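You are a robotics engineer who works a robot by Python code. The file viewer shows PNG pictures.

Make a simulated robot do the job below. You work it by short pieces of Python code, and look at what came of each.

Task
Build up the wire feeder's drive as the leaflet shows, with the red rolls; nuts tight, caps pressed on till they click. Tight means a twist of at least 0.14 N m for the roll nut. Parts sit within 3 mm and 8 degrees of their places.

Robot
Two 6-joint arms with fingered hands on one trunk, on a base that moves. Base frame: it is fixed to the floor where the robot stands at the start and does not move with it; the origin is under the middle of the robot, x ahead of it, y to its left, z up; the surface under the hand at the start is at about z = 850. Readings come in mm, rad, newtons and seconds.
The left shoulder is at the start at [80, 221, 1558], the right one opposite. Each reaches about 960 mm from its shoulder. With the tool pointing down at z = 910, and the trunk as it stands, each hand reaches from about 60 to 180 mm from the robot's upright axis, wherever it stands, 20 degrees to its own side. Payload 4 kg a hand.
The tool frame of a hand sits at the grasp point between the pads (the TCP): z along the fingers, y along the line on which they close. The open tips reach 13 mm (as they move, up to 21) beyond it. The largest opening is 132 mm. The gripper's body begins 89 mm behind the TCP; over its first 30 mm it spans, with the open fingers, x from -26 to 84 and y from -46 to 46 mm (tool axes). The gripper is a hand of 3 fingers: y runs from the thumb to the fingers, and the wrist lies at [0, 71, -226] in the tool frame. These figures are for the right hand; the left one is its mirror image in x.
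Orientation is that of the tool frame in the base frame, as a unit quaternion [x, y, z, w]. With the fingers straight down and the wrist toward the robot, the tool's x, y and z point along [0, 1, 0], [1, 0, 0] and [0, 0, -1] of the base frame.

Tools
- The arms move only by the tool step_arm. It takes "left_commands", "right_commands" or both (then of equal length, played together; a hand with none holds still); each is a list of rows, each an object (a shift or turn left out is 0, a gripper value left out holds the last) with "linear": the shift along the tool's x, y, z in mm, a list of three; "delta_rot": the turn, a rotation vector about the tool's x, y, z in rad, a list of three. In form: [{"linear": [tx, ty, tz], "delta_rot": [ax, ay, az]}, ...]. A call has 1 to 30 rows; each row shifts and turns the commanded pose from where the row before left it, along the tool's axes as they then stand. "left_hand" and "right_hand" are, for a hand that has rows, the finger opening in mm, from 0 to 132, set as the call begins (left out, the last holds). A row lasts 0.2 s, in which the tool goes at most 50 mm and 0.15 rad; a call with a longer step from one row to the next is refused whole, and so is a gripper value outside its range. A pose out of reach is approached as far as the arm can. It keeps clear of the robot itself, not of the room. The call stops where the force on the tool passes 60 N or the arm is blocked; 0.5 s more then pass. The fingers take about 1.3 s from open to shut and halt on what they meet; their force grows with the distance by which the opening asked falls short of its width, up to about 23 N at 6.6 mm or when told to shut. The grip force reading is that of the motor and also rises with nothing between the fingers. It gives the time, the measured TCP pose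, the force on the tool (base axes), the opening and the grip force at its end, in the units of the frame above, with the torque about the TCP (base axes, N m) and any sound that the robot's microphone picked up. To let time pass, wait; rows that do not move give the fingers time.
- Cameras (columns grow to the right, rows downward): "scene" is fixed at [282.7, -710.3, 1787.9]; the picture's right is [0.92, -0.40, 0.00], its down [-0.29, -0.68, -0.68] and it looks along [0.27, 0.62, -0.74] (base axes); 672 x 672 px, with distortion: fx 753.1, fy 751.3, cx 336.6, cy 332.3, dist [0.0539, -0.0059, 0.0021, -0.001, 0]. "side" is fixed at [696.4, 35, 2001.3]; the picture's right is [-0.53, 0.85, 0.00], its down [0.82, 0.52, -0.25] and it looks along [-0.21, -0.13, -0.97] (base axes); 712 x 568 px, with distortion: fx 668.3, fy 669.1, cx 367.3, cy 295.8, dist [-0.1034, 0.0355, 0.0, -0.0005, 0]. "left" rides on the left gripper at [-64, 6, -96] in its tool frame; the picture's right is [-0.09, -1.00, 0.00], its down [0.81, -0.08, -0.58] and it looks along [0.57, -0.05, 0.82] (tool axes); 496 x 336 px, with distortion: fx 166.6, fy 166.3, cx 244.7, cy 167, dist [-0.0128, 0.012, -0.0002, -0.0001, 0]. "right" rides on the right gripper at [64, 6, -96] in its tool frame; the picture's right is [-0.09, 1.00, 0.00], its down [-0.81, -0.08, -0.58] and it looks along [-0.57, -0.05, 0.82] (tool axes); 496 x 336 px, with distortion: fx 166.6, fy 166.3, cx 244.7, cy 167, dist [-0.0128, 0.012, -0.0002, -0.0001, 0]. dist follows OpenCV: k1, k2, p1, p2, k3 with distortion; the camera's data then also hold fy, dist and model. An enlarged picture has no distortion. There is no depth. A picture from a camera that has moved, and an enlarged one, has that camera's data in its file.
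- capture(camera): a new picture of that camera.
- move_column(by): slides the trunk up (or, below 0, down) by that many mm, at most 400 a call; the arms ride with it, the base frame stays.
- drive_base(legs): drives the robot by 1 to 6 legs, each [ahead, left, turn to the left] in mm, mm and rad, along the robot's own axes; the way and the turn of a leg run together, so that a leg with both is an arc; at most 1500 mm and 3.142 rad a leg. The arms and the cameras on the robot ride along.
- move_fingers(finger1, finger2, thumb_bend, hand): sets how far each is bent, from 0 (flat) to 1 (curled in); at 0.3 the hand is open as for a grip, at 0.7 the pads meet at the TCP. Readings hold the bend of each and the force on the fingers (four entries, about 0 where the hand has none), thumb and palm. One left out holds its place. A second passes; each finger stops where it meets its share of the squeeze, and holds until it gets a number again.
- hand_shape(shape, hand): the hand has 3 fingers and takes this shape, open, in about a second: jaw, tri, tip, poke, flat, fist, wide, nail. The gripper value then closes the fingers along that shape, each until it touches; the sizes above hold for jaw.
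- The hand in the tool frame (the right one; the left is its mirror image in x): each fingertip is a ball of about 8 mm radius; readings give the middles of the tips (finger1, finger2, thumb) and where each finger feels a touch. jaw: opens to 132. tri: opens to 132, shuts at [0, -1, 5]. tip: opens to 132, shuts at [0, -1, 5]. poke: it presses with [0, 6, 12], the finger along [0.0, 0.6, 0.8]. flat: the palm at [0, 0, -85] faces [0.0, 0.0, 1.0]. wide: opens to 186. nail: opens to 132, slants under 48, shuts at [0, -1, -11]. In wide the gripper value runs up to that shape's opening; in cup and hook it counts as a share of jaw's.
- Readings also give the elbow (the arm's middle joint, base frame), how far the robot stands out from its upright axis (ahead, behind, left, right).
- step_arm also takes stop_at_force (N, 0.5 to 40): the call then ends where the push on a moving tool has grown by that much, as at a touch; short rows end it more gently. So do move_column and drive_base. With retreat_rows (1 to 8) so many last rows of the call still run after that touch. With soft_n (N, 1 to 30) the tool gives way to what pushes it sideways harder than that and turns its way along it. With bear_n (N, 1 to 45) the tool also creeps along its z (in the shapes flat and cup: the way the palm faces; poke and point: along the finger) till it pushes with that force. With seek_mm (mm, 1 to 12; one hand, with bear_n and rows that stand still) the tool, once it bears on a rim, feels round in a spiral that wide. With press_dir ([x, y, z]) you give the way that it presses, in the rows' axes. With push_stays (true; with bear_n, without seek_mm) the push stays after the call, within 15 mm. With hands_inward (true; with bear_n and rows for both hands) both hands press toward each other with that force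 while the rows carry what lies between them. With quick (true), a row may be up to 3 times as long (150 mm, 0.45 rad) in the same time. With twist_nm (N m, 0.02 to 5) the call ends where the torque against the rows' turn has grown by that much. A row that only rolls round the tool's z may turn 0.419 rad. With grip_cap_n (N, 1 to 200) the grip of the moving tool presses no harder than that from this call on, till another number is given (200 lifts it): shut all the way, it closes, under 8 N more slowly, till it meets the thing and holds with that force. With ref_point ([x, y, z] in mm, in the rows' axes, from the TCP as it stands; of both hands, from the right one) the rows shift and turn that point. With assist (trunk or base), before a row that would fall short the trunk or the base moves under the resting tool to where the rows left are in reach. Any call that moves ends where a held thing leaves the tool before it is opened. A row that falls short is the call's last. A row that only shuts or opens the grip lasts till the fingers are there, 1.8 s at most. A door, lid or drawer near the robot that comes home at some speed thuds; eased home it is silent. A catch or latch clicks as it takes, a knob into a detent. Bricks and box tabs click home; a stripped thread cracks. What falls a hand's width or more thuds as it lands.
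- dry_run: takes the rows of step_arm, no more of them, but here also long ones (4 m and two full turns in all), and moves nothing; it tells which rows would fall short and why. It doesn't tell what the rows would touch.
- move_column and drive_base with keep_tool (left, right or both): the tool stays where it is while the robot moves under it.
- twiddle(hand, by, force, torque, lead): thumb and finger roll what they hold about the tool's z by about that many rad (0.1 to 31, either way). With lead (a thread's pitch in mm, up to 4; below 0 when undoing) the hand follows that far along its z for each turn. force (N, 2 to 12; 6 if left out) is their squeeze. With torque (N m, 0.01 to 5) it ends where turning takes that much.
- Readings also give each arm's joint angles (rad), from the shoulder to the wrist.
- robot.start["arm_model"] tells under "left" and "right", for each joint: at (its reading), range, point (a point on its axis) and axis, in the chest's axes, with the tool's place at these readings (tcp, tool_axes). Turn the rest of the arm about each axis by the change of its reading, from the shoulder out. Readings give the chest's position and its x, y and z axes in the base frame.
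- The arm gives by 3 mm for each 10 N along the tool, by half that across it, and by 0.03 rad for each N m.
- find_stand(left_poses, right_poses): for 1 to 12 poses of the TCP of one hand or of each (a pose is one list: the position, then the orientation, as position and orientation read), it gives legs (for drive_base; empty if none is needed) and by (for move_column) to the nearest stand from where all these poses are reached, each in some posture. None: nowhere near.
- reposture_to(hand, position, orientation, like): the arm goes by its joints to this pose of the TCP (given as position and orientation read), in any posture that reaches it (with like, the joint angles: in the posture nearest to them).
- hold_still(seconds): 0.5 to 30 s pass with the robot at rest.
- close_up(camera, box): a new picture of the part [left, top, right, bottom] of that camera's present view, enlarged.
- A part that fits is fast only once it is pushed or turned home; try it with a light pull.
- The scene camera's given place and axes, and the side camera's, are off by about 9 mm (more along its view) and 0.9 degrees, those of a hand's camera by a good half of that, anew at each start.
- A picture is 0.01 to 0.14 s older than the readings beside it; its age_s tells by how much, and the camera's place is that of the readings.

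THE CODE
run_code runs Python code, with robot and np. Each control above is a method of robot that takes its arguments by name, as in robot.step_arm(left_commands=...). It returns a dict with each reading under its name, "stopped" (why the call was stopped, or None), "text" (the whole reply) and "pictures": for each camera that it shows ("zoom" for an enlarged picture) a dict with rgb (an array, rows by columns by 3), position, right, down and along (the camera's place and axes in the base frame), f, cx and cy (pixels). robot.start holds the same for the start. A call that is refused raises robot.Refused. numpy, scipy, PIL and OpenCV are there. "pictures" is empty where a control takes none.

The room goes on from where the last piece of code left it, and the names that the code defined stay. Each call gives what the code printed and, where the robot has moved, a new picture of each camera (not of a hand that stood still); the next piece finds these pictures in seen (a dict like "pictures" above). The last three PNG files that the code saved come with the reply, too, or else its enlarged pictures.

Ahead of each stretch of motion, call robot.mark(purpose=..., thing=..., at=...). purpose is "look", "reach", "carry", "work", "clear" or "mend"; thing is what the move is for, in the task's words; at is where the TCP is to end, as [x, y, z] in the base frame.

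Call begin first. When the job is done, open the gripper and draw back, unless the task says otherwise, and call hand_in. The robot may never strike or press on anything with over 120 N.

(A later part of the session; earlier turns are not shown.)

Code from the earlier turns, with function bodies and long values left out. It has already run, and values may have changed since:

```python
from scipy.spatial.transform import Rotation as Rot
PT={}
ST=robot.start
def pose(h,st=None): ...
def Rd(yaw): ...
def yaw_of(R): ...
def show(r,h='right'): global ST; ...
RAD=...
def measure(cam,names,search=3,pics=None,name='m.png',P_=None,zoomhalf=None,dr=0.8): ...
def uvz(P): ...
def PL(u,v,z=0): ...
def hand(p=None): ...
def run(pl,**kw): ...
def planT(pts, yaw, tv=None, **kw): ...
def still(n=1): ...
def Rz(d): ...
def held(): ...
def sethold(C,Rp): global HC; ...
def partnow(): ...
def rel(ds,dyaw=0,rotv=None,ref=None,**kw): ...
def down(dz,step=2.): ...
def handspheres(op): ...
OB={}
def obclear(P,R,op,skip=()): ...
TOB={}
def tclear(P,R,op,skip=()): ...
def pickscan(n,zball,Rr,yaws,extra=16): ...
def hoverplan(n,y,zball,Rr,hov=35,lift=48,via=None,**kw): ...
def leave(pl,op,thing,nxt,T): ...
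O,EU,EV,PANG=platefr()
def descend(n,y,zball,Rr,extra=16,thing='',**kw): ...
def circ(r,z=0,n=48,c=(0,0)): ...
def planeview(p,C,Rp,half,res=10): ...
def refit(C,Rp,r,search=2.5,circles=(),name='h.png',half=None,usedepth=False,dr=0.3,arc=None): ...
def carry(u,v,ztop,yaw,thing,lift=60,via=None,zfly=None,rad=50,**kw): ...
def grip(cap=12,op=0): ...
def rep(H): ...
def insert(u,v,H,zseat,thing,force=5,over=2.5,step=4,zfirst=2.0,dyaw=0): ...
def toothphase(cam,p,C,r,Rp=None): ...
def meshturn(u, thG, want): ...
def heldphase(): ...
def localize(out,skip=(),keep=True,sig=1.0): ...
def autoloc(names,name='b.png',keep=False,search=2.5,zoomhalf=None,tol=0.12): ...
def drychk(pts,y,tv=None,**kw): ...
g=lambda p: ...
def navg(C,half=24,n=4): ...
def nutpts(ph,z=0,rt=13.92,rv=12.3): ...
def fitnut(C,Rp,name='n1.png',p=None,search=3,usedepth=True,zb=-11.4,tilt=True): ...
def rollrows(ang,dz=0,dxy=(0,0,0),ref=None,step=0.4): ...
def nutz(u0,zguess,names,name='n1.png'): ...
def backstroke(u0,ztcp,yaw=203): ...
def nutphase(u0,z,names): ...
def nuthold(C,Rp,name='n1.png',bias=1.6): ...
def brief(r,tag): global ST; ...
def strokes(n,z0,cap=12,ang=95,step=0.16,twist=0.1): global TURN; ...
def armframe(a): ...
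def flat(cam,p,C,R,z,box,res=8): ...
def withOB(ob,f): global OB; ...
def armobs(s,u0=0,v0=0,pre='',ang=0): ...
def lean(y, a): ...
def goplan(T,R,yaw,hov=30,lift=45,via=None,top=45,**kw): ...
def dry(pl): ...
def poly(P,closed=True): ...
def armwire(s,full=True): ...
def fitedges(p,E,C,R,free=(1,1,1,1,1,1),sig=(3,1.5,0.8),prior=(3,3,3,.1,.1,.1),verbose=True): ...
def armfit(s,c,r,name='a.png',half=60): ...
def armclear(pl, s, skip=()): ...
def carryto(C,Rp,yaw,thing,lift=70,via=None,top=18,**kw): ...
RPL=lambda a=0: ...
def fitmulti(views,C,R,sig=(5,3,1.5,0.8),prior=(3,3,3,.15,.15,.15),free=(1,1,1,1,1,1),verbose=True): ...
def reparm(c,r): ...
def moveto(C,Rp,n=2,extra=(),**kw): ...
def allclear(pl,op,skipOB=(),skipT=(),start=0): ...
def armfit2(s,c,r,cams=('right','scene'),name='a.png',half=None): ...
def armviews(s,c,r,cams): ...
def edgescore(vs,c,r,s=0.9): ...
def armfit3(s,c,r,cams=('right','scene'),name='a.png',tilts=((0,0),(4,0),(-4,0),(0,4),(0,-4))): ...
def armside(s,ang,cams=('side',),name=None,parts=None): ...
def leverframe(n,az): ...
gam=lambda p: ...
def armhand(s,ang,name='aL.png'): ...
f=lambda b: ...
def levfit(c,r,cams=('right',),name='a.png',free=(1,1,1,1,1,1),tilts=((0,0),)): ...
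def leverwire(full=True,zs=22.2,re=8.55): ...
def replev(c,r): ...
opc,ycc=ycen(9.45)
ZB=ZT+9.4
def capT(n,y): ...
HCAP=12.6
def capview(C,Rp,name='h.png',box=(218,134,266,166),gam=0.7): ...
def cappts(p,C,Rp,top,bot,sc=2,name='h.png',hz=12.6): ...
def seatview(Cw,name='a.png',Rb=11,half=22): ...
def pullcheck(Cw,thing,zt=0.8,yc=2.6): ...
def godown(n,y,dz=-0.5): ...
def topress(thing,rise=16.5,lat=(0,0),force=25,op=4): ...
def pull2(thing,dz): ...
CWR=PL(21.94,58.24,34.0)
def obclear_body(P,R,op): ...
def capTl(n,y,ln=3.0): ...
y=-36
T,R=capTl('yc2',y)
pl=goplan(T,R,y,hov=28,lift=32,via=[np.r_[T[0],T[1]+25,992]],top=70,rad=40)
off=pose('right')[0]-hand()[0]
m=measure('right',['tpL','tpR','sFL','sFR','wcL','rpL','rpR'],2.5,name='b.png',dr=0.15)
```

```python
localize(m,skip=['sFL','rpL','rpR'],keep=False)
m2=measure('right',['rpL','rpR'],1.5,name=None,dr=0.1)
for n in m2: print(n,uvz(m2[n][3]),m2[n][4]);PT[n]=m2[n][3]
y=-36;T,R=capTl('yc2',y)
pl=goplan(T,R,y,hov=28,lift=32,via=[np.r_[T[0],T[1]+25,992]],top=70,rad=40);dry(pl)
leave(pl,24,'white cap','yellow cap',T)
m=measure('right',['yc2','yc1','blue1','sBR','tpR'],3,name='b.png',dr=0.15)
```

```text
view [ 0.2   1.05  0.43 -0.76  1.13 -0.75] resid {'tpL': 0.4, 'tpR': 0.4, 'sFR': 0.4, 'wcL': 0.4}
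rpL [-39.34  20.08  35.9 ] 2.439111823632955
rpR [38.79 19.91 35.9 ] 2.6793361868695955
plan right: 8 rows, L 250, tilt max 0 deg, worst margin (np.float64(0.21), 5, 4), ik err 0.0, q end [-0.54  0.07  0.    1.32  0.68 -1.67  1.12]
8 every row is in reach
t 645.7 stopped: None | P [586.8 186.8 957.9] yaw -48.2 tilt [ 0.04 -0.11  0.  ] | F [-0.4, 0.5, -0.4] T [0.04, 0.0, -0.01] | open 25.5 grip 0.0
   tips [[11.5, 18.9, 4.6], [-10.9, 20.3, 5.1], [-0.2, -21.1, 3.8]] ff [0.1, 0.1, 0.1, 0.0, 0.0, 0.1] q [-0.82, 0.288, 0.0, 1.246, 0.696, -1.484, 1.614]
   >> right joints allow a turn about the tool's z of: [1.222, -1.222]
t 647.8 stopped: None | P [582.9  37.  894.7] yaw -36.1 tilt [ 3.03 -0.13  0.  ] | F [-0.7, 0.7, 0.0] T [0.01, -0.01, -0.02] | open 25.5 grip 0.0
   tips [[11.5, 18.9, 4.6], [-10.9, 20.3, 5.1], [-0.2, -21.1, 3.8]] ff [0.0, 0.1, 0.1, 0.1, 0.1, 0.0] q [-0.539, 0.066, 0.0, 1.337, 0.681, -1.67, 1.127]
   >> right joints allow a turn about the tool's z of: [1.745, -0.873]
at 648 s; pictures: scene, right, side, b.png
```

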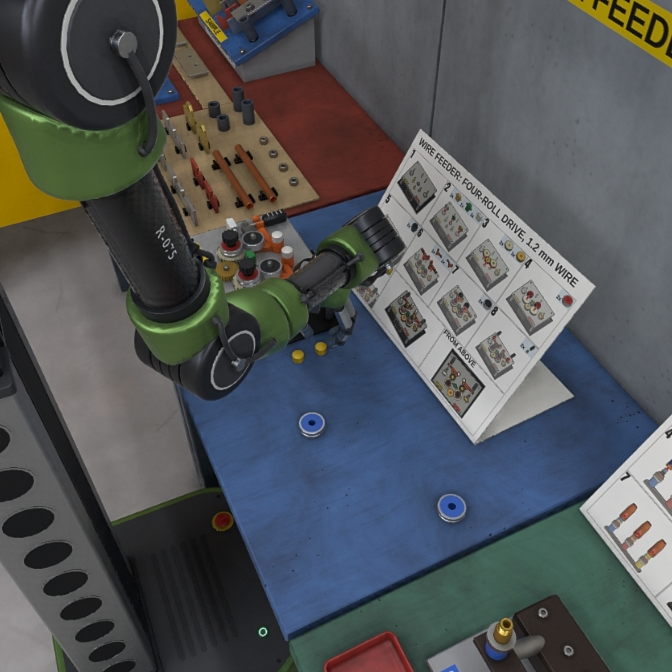

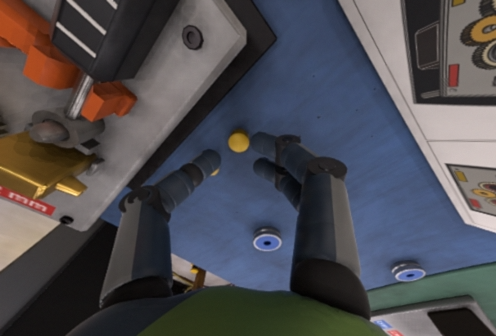

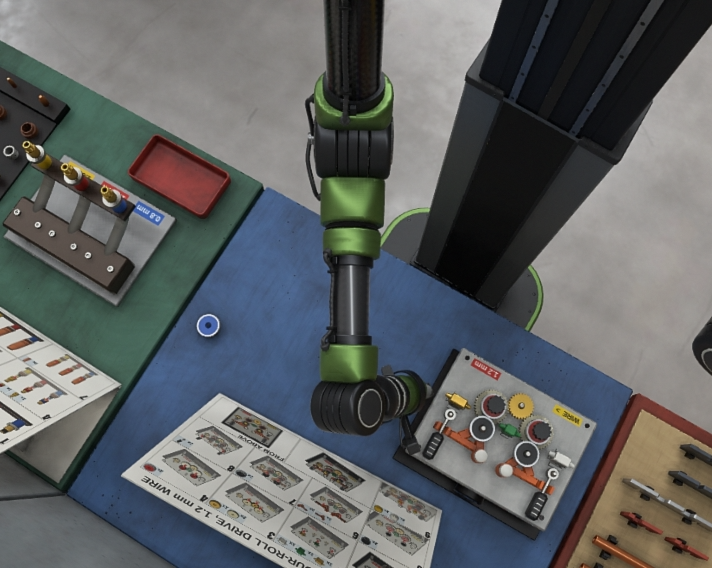

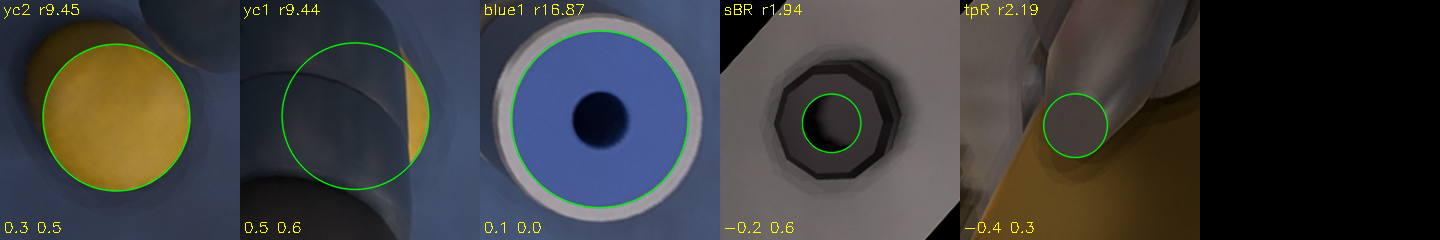

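```python
localize(m,skip=['yc1'],keep=False)
def godown(n,y,ln=3.0,dz=0.0,**kw):
    T,R=capTl(n,y,ln);T=T+[0,0,dz];print(hand()[0],T);yy,tv=yaw_of(R);yy+=360*round((y-yy)/360)
    robot.mark(purpose='reach',thing='yellow cap',at=list(T))
    run(planT([T+[0,0,13],T],yy,tv,d1=12,v=14),**kw)
godown('yc2',-36,stop_at_force=4)
m=measure('right',['yc2','blue1','sBR'],3,name='b.png',dr=0.15)
localize(m,keep=False);H,RH=hand();print(H,RH.T@(PT['yc2']-H))
```

```text
view [ 0.51  0.12  0.25 -0.73 -2.23  1.95] resid {'yc2': 1.8, 'blue1': 1.0, 'sBR': 0.7, 'tpR': 0.7}
[582.04  36.35 895.11] [580.04  38.57 865.9 ]
plan right: 3 rows, L 29, tilt max 0 deg, worst margin (np.float64(0.36), 5, 0), ik err 0.0, q end [-0.54  0.1   0.    1.2   0.68 -1.59  1.07]
t 649.3 stopped: None | P [580.1  40.4 864.8] yaw -36.3 tilt [ 3.08 -0.24  0.  ] | F [0.4, -0.8, 3.5] T [-0.12, 0.02, -0.02] | open 25.9 grip 0.2
   tips [[11.5, 18.9, 4.6], [-12.5, 18.3, 5.3], [-0.2, -21.1, 3.8]] ff [0.1, 3.4, 0.1, 0.1, 0.0, 0.0] q [-0.552, 0.093, 0.0, 1.215, 0.681, -1.588, 1.079]
   >> right_touch: [-, [-16.3, 18.2, 14.0], -] | right joints allow a turn about the tool's z of: [1.745, -4.363]
view [ 0.42  1.54 -0.44 -0.97 -1.1   0.26] resid {'yc2': 2.1, 'blue1': 0.3, 'sBR': 0.2}
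[579.78  40.08 866.17] [-0.94  3.44  1.5 ]
at 649 s; pictures: scene, right, side, b.png
```

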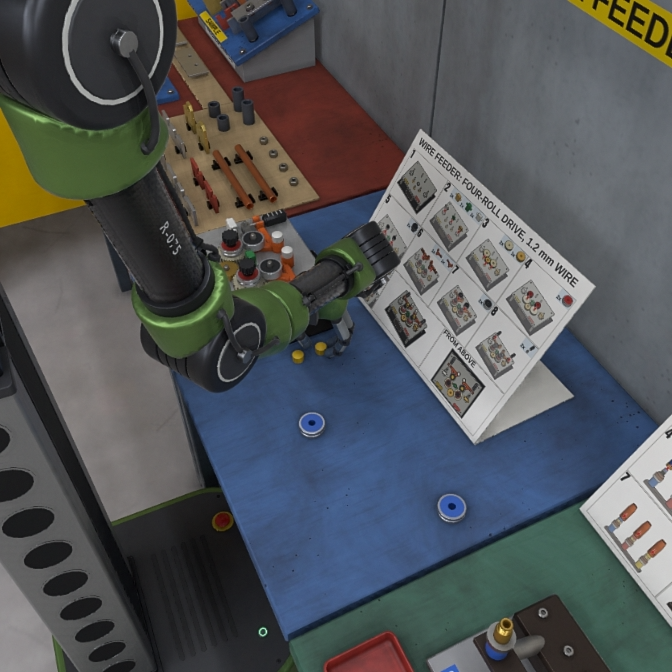

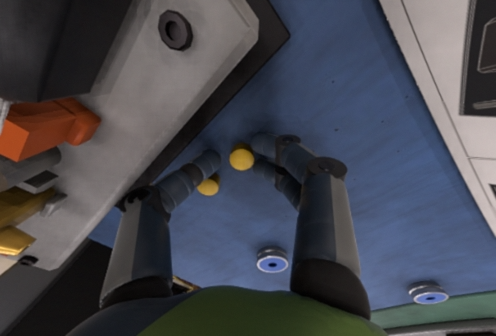

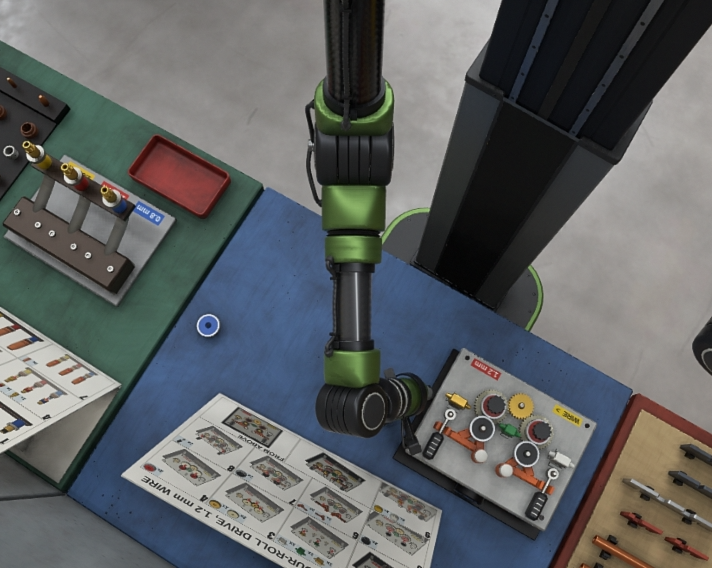

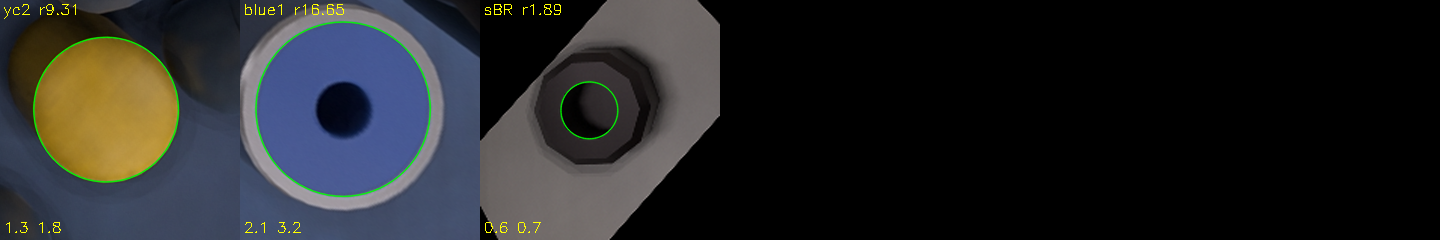

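```python
rel([RH@[-0.9,0.9,0]]+[[0,0,0]]*4,right_hand=0,grip_cap_n=14)
if ST['right_grip_force']<11: show(robot.step_arm(right_commands=still(2)))
m=measure('right',['blue1','sBR','blue2'],3,name=None,dr=0.15);localize(m,keep=False)
C=refit(PT['yc2'].copy(),np.eye(3),9.45,search=3,circles=[(9.45,-12.6)],name='h.png',half=28,dr=0.15)
H,RH=hand();print(C,RH.T@(C-H))
```

```text
t 650.8 stopped: None | P [580.3  40.4 864.6] yaw -36.0 tilt [ 3.08 -0.23  0.  ] | F [1.3, -0.7, 3.4] T [-0.08, -0.06, 0.05] | open 10.8 grip 13.7
   tips [[12.5, 10.9, 4.8], [-10.7, 13.5, 5.0], [0.0, -11.4, 3.1]] ff [7.5, 12.3, 0.1, 0.0, 13.6, 0.1] q [-0.552, 0.093, 0.0, 1.215, 0.679, -1.587, 1.079]
   >> right_touch: [[6.2, 9.3, 3.8], [-9.9, 11.2, 6.3], [0.0, -6.3, 3.0]] | right joints allow a turn about the tool's z of: [1.745, -4.363]
view [ 0.42  1.31 -0.25 -1.18 -1.03 -1.25] resid {'blue1': 1.3, 'sBR': 0.1, 'blue2': 0.7}
held: shift 0.03 0.18  r 9.22 (9.45)
[582.03  37.56 864.53] [-0.96  3.23  0.99]
at 651 s; pictures: scene, right, side, h.png
```

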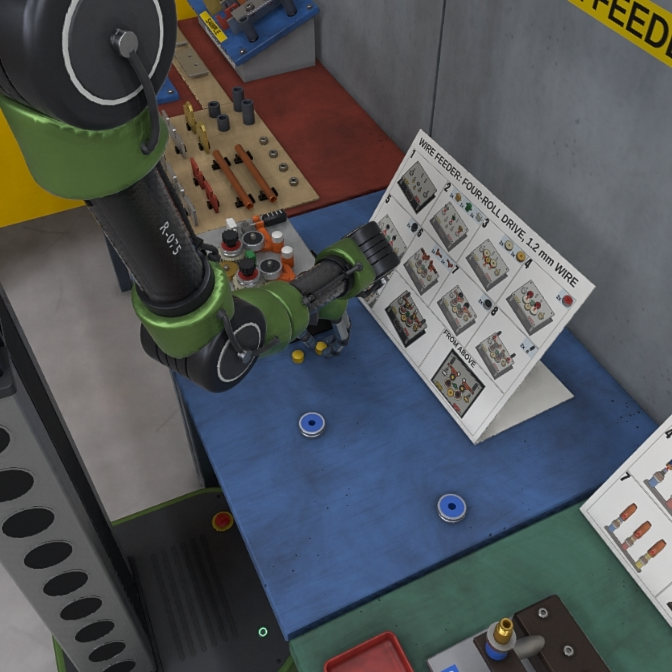

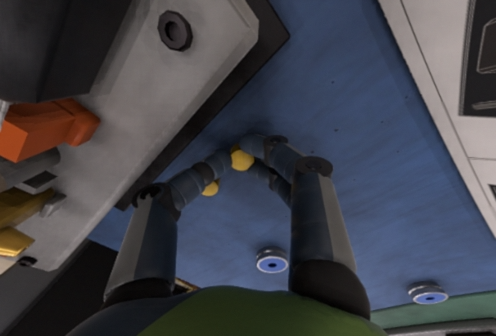

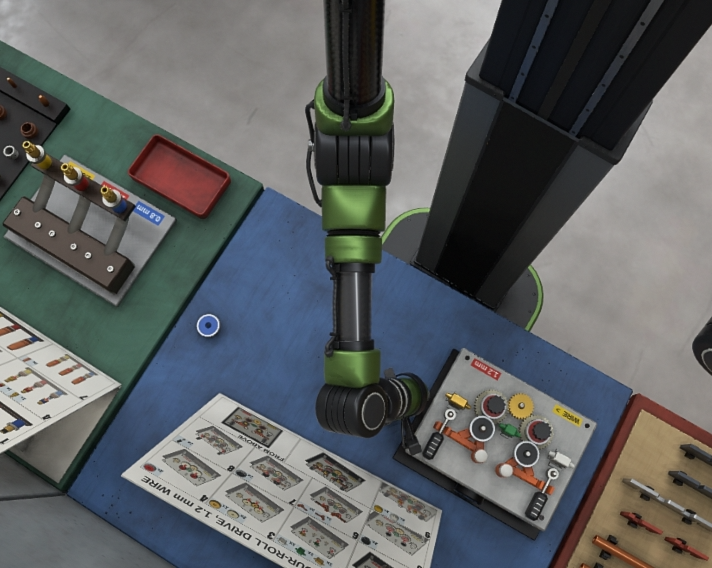

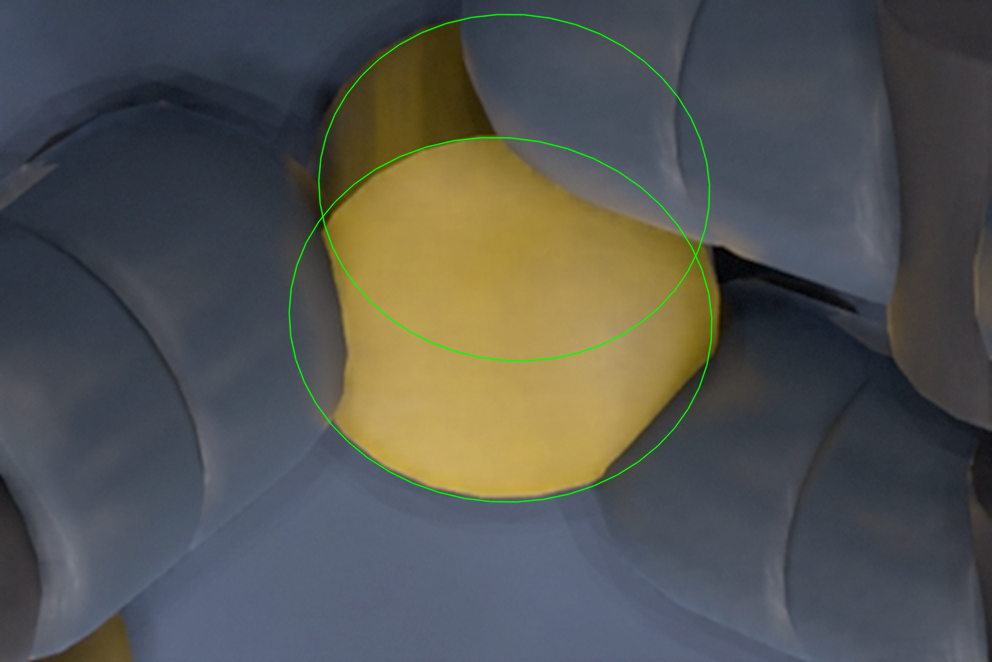

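```python
sethold(C+[0.15,-0.2,0],np.eye(3));TOB.pop('yc2')
def carryY(pin,yaw,thing='yellow cap',zf=76):
    c,r=held();R=Rd(yaw);nz=R@r[:,2];ax=np.cross(nz,[0,0,1.]);R=Rot.from_rotvec(ax).as_matrix()@R
    T=pin+[0,0,5+HCAP]-R@c;y,tv=yaw_of(R);y+=360*round((yaw-y)/360);H0=hand()[0]
    pl=planT([np.r_[H0[0],H0[1]-3,O[2]+zf],np.r_[T[:2],O[2]+zf],T],y,tv,d0=85,d1=25,rad=42);pl['T']=T
    dry(pl);allclear(pl,12)
    off=pose('right')[0]-hand()[0]
    print([(uvz(P-off+Rr@c).round().tolist(),tclear(P-off,Rr,12)[0],obclear(P-off,Rr,12)[0],obclear_body(P-off,Rr,12)[0]) for P,Rr in zip(pl['Ps'],pl['Rs'])])
    return pl
pl=carryY(PT['rpL'],-80)
for y in (-70,-75,-80,-85,-90):
    c,r=held();R=Rd(y);nz=R@r[:,2];ax=np.cross(nz,[0,0,1.]);R=Rot.from_rotvec(ax).as_matrix()@R
    T=PL(-39.3,20.1,39.3)-R@c
    print(y,[obclear(T+[0,0,h],R,o,('L_pin','prL')) for h,o in ((1.5,12),(1.5,20),(0,19))])
```

```text
plan right: 11 rows, L 346, tilt max 0 deg, worst margin (np.float64(0.21), 5, 2), ik err 0.0, q end [-1.    0.22  0.    1.37  0.52 -1.05  2.25]
11 every row is in reach
clear: plate (7.8, 'L_pin') 11 table (7.8, 'plate') 0 [22.9, 22.0, 21.0, 18.7, 17.5, 18.3, 22.2, 29.3, 35.0]
[([171.0, 51.0, -58.0], 7.8, 22.9, 13.9), ([171.0, 51.0, -39.0], 10.2, 18.7, 29.8), ([172.0, 51.0, -7.0], 21.2, 22.2, 60.6), ([173.0, 51.0, 35.0], 41.6, 41.0, 99), ([158.0, 48.0, 68.0], 61.0, 51.9, 99), ([122.0, 43.0, 75.0], 62.7, 41.2, 99), ([84.0, 38.0, 75.0], 61.7, 35.6, 99), ([46.0, 32.0, 75.0], 61.7, 28.7, 99), ([8.0, 27.0, 75.0], 61.7, 27.5, 99), ([-24.0, 22.0, 73.0], 59.9, 25.3, 99), ([-39.0, 20.0, 64.0], 50.9, 12.8, 95.2), ([-39.0, 20.0, 54.0], 40.3, 7.8, 84.8)]
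-70 [(6.3, 'wL'), (4.7, 'wL'), (4.0, 'wL')]
-75 [(6.8, 'wL'), (5.4, 'wL'), (4.9, 'wL')]
-80 [(7.5, 'rollL'), (5.9, 'nzC'), (5.1, 'nzC')]
-85 [(6.5, 'rollL'), (5.7, 'nzC'), (4.9, 'nzC')]
-90 [(5.7, 'rollL'), (5.6, 'nzC'), (4.9, 'nzC')]
at 651 s; pictures: scene, side
```

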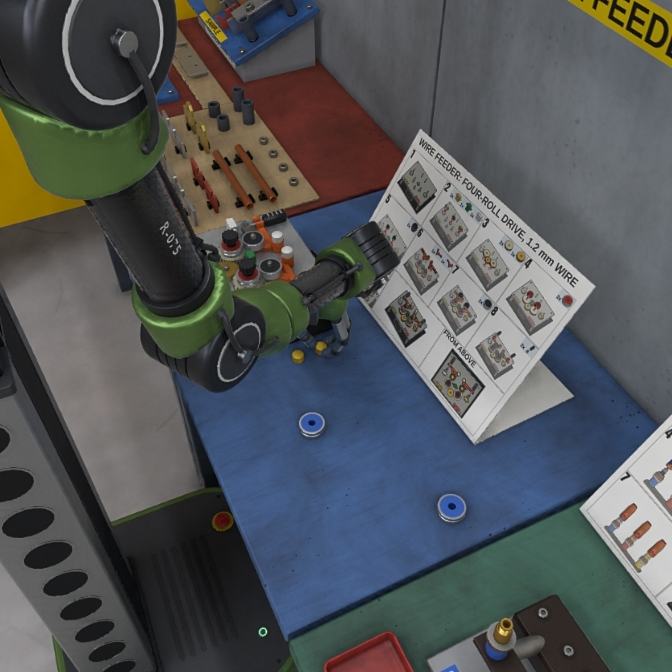

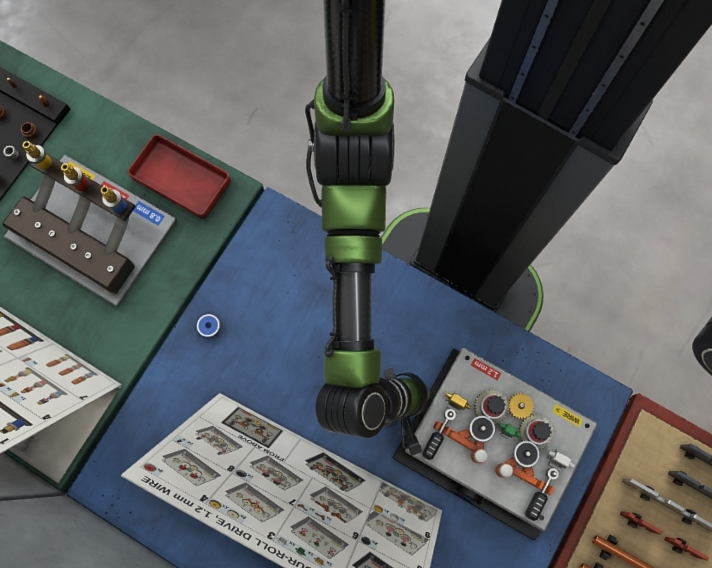

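```python
robot.mark(purpose='carry',thing='yellow cap',at=list(pl['T']))
run(pl)
m=measure('right',['tpL','tpR','sFL','sFR','shP','wcL','wcR','rpR'],2.5,name='b.png',dr=0.12)
C,Rp=partnow();p=capview(C,Rp)
```

```text
t 653.6 stopped: None | P [544.3 247.7 974.8] yaw -79.8 tilt [ 2.01 -1.89  0.  ] | F [0.4, -0.2, -0.2] T [-0.01, 0.0, -0.05] | open 9.5 grip 14.3
   tips [[12.5, 10.9, 4.8], [-10.7, 13.5, 5.0], [0.0, -11.4, 3.1]] ff [8.4, 10.3, 0.1, 0.1, 13.2, 0.0] q [-1.005, 0.216, 0.0, 1.384, 0.513, -1.061, 2.257]
   >> right_touch: [[6.4, 7.6, 4.7], [-8.2, 10.0, 4.6], [0.4, -5.7, 4.2]] | right joints allow a turn about the tool's z of: [0.524, -5.411]
at 654 s; pictures: scene, right, side, b.png, h.png
```

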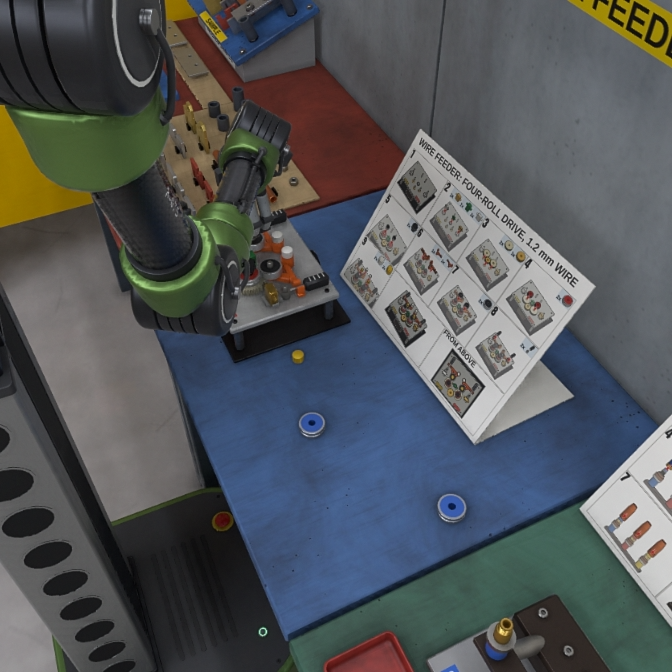

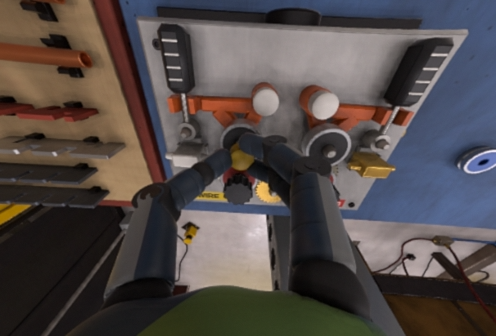

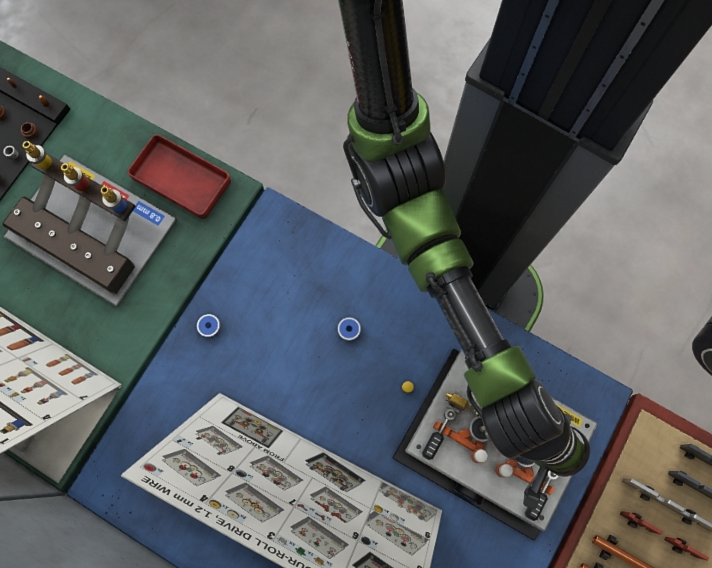

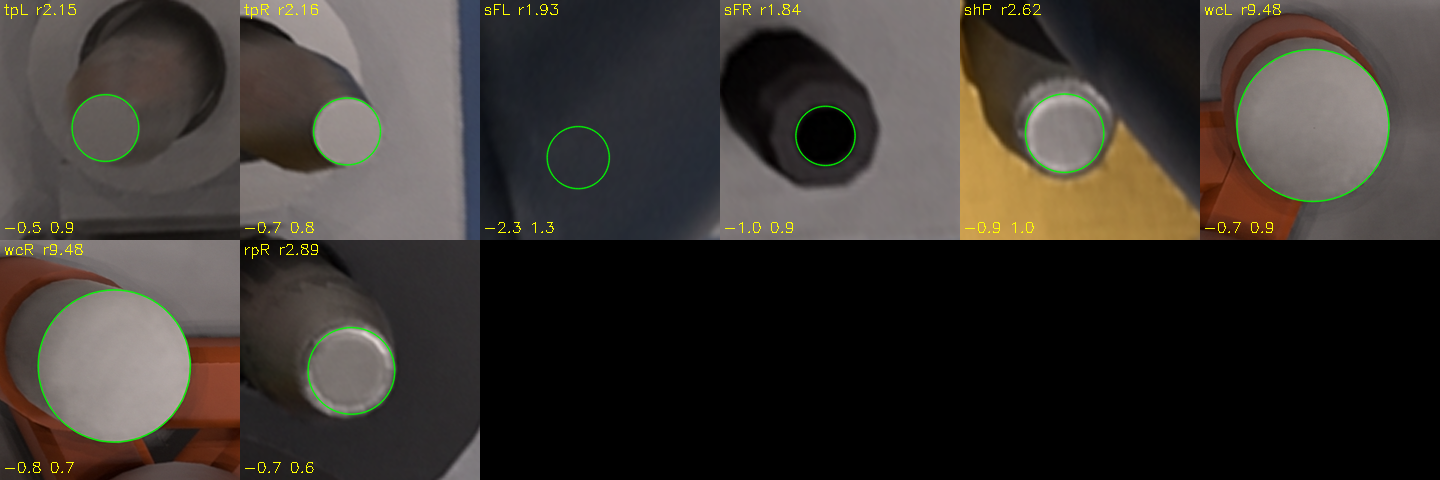

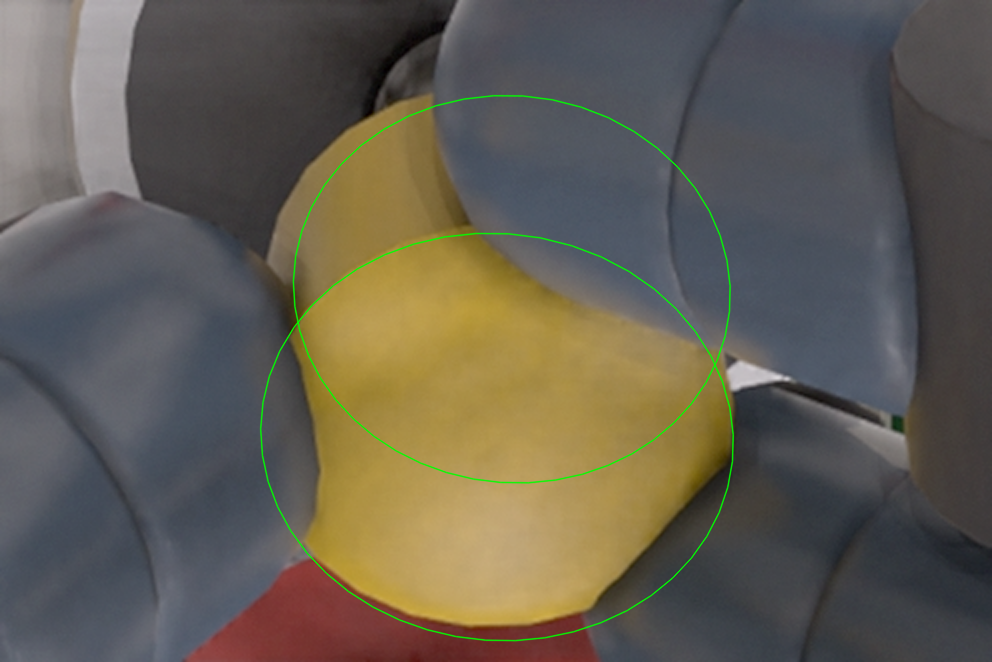

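```python
localize(m,skip=['sFL','rpR'],keep=False)
C,Rp=partnow()
C2,R2=cappts(p,C,Rp,[(734,420),(315,545),(360,594),(440,621),(510,626),(580,612),(340,278),(420,238),(465,227)],[(268,255),(280,208),(305,168),(345,132),(395,104)])
sethold(C2,R2);rep(12.6);print(np.degrees(R2[:2,2]),uvz(PT['rpL']))
```

```text
view [ 0.82 -0.48 -0.17  0.23  1.04 -0.94] resid {'tpL': 0.6, 'tpR': 0.5, 'sFR': 0.2, 'shP': 0.5, 'wcL': 0.4, 'wcR': 0.6}
cap fit [ 0.25 -0.07 -0.58  5.54 -0.56] res [ 0.5  3.4 -1.3  0.2  0.1  0.2 -0.7  0.6  0.4 -0.7 -1.2 -0.6  0.8  1.4]
top [-37.66  18.65  52.01] bottom [-38.84  18.74  39.47]
[-0.22 -5.39] [-39.34  20.08  35.9 ]
at 654 s; pictures: h.png
```

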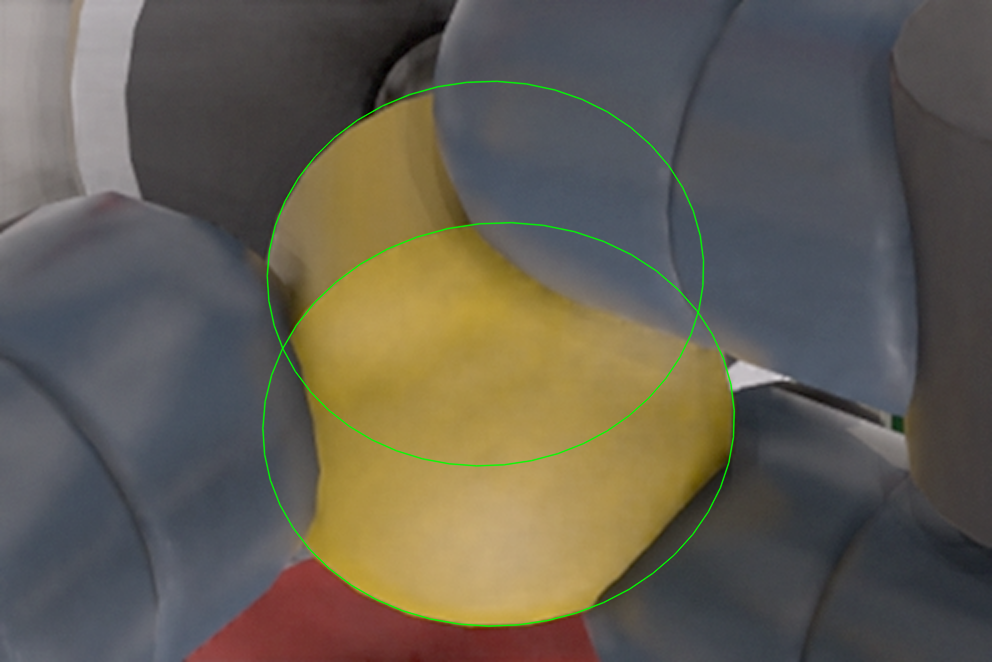

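```python
def seatY(pin,resid=0.3,thing='yellow cap'):
    C,Rp=partnow();ax=np.cross(Rp[:,2],[0,0,1.]);Rt_=Rot.from_rotvec(ax*(1-resid)).as_matrix()@Rp
    bot=pin+[0,0,1.2];Ct=bot+HCAP*Rt_[:,2]
    robot.mark(purpose='carry',thing=thing,at=list(pose('right')[0]+Ct-C-[0,0,9]))
    return moveto(Ct,Rt_,n=2,extra=down(35.9+1.2-28.3+1.2,2.5),stop_at_force=3)
r_=seatY(PT['rpL'])
m=measure('right',['tpL','tpR','sFR','wcL','wcR'],2.5,name='b.png',dr=0.12);localize(m,keep=False)
rep(12.6);C,Rp=partnow();p=capview(C,Rp,name='a.png')
```

```text
t 655.2 stopped: None | P [546.7 251.3 962.7] yaw -79.7 tilt [-1.56 -1.87 -0.  ] | F [-0.5, -0.7, 2.1] T [-0.03, 0.01, 0.02] | open 9.0 grip 14.0
   tips [[12.1, 10.0, 5.0], [-12.4, 12.7, 4.8], [0.0, -13.3, 4.7]] ff [8.1, 10.3, 0.0, 0.0, 11.9, 0.0] q [-1.021, 0.265, 0.0, 1.299, 0.468, -1.068, 2.279]
   >> right_touch: [[6.7, 8.7, 4.9], [-7.9, 9.7, 5.1], [-0.1, -6.5, 4.0]] | right joints allow a turn about the tool's z of: [0.524, -5.411]
view [ 0.52  0.44 -1.14 -0.49  1.95  0.04] resid {'tpL': 0.3, 'tpR': 0.9, 'sFR': 0.2, 'wcL': 0.3, 'wcR': 0.7}
top [-39.75  20.53  40.11] bottom [-40.12  20.58  27.52]
at 655 s; pictures: scene, right, side, b.png, a.png
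```

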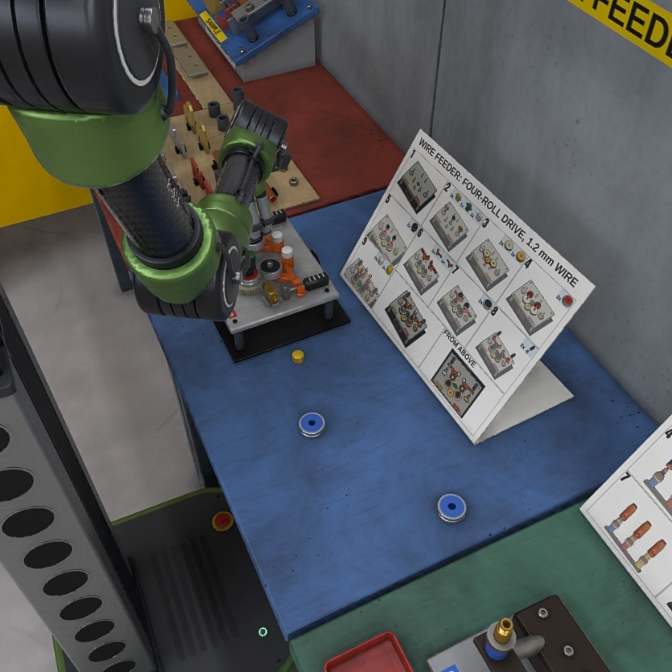

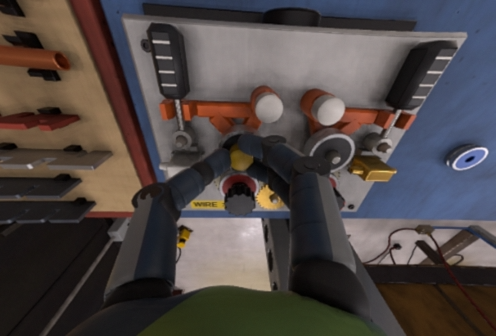

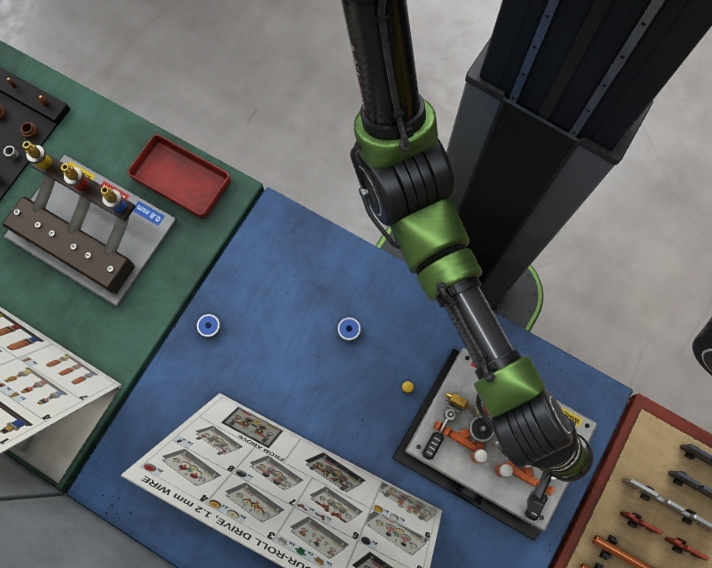

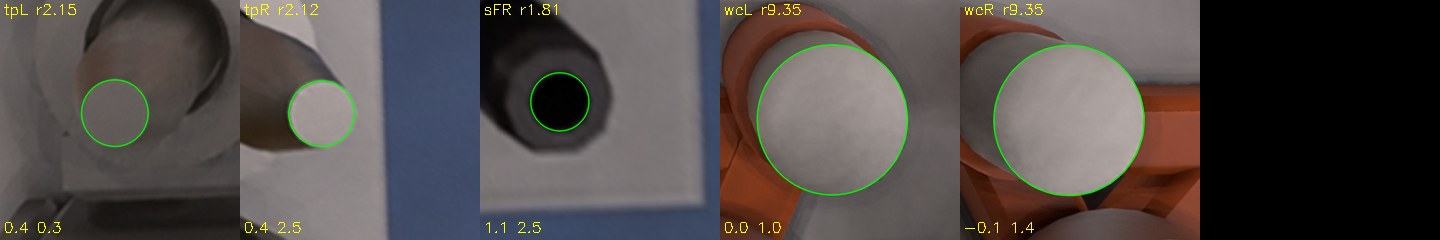

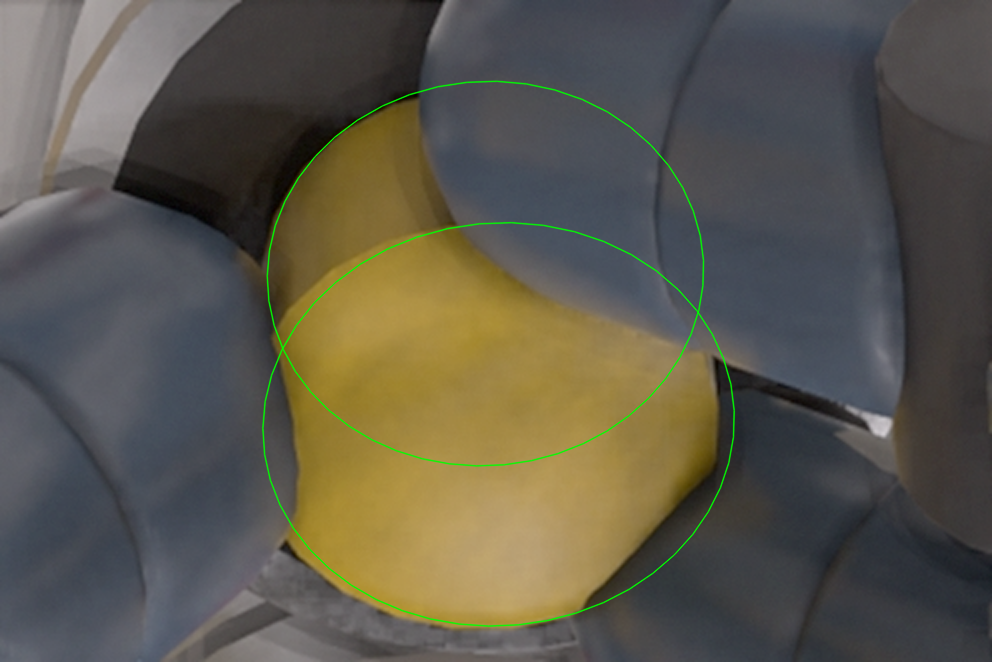

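```python
def topress(thing,rise=16.5,lat=(0,0),force=25,op=4):
    P,R=pose('right');l=R@[lat[0],lat[1],0];l[2]=0;y,tv=yaw_of(R)
    robot.mark(purpose='work',thing=thing,at=list(P+[0,0,5]))
    W=Rot.from_rotvec(-tv).as_matrix();R1=W@R
    rows=[dict(linear=[0,0,0]),dict(linear=[float(a) for a in R.T@[0,0,rise/2]]),dict(linear=[float(a) for a in R.T@(l+[0,0,rise/2])],delta_rot=[float(a) for a in Rot.from_matrix(R.T@R1).as_rotvec()])]
    show(robot.step_arm(right_commands=rows,right_hand=20,grip_cap_n=200))
    return rel([[0,0,0]]+down(24,2.4),right_hand=op,stop_at_force=force)
print(held()[0])
r_=topress('yellow cap',rise=17,lat=(-0.5,0))
```

```text
[-0.83  3.6   1.57]
t 657.6 stopped: None | P [545.3 252.3 980.2] yaw -79.8 tilt [-0.11 -0.01 -0.  ] | F [-0.1, 1.0, 0.2] T [0.0, 0.02, 0.02] | open 20.5 grip 0.0
   tips [[12.1, 18.1, 5.0], [-12.7, 18.3, 5.1], [-0.6, -19.0, 4.4]] ff [0.1, 0.1, 0.0, 0.0, 0.0, 0.0] q [-1.004, 0.257, 0.0, 1.353, 0.506, -1.112, 2.285]
   >> right joints allow a turn about the tool's z of: [0.524, -5.411]
t 660.4 stopped: stopped in row 10 (right hand): the force on the tool changed by as much as was asked; the commanded pose now lies on the row's line, as far along as the tool got | P [545.7 254.  975.6] yaw -79.8 tilt [-0.12  0.1   0.  ] | F [-2.3, -1.3, 7.8] T [-0.08, 0.1, -0.05] | open 2.2 grip 0.0
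   tips [[11.9, 11.3, 6.2], [-11.9, 10.0, 5.4], [0.7, -11.5, 4.1]] ff [0.8, 6.8, 0.0, 0.1, 0.0, 0.0] q [-1.005, 0.265, 0.0, 1.33, 0.51, -1.103, 2.281]
   >> right_touch: [[7.3, 10.0, 15.2], [-6.9, 9.0, 14.8], -] | right joints allow a turn about the tool's z of: [0.524, -5.411] | heard: snap | stopped in row 10 (right hand): the force on the tool changed by as much as was asked; the commanded pose now lies on the row's line, as far along as the tool got
at 660 s; pictures: scene, right, side
```

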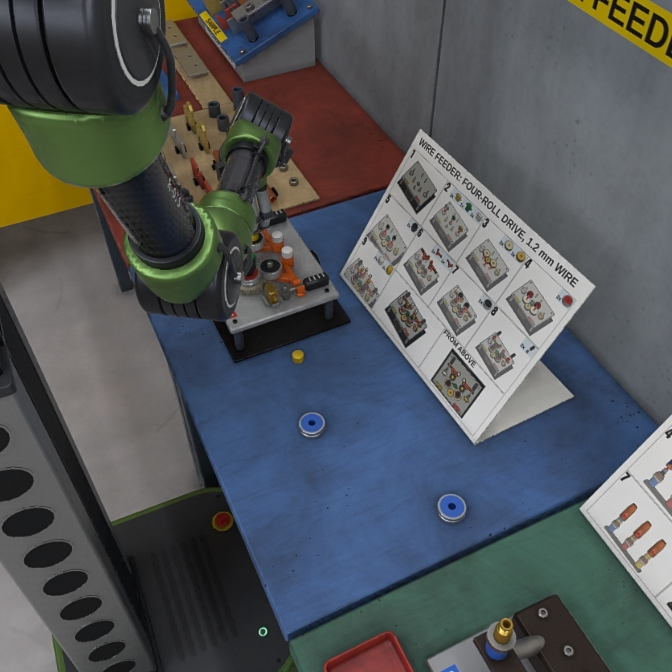

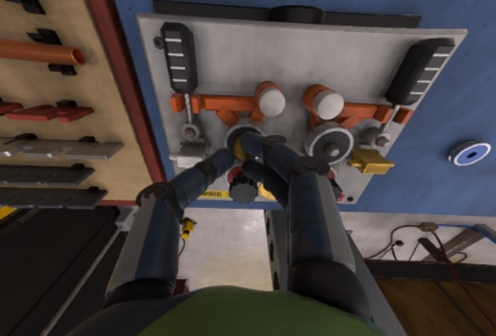

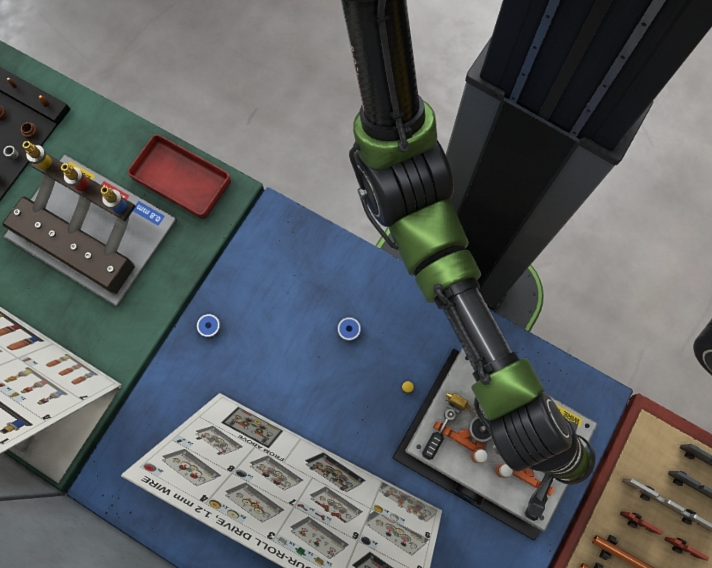

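```python
m=measure('right',['tpL','tpR','sFR','wcL','wcR'],2.5,name='b.png',dr=0.12);localize(m,keep=False)
CYL=PT['rpL']+[0,0,39.3-35.9];H,RH=hand();print(H,pose('right')[0],RH.T@(CYL-H))
p2=seatview(CYL,Rb=16.9,half=30)
```

```text
view [ 0.5  -0.14  0.45 -0.51 -0.25  1.09] resid {'tpL': 0.3, 'tpR': 0.6, 'sFR': 0.2, 'wcL': 0.7, 'wcR': 0.6}
[543.47 253.89 976.29] [545.7 254.  975.6] [-0.84  7.36 15.  ]
at 660 s; pictures: b.png, a.png
```

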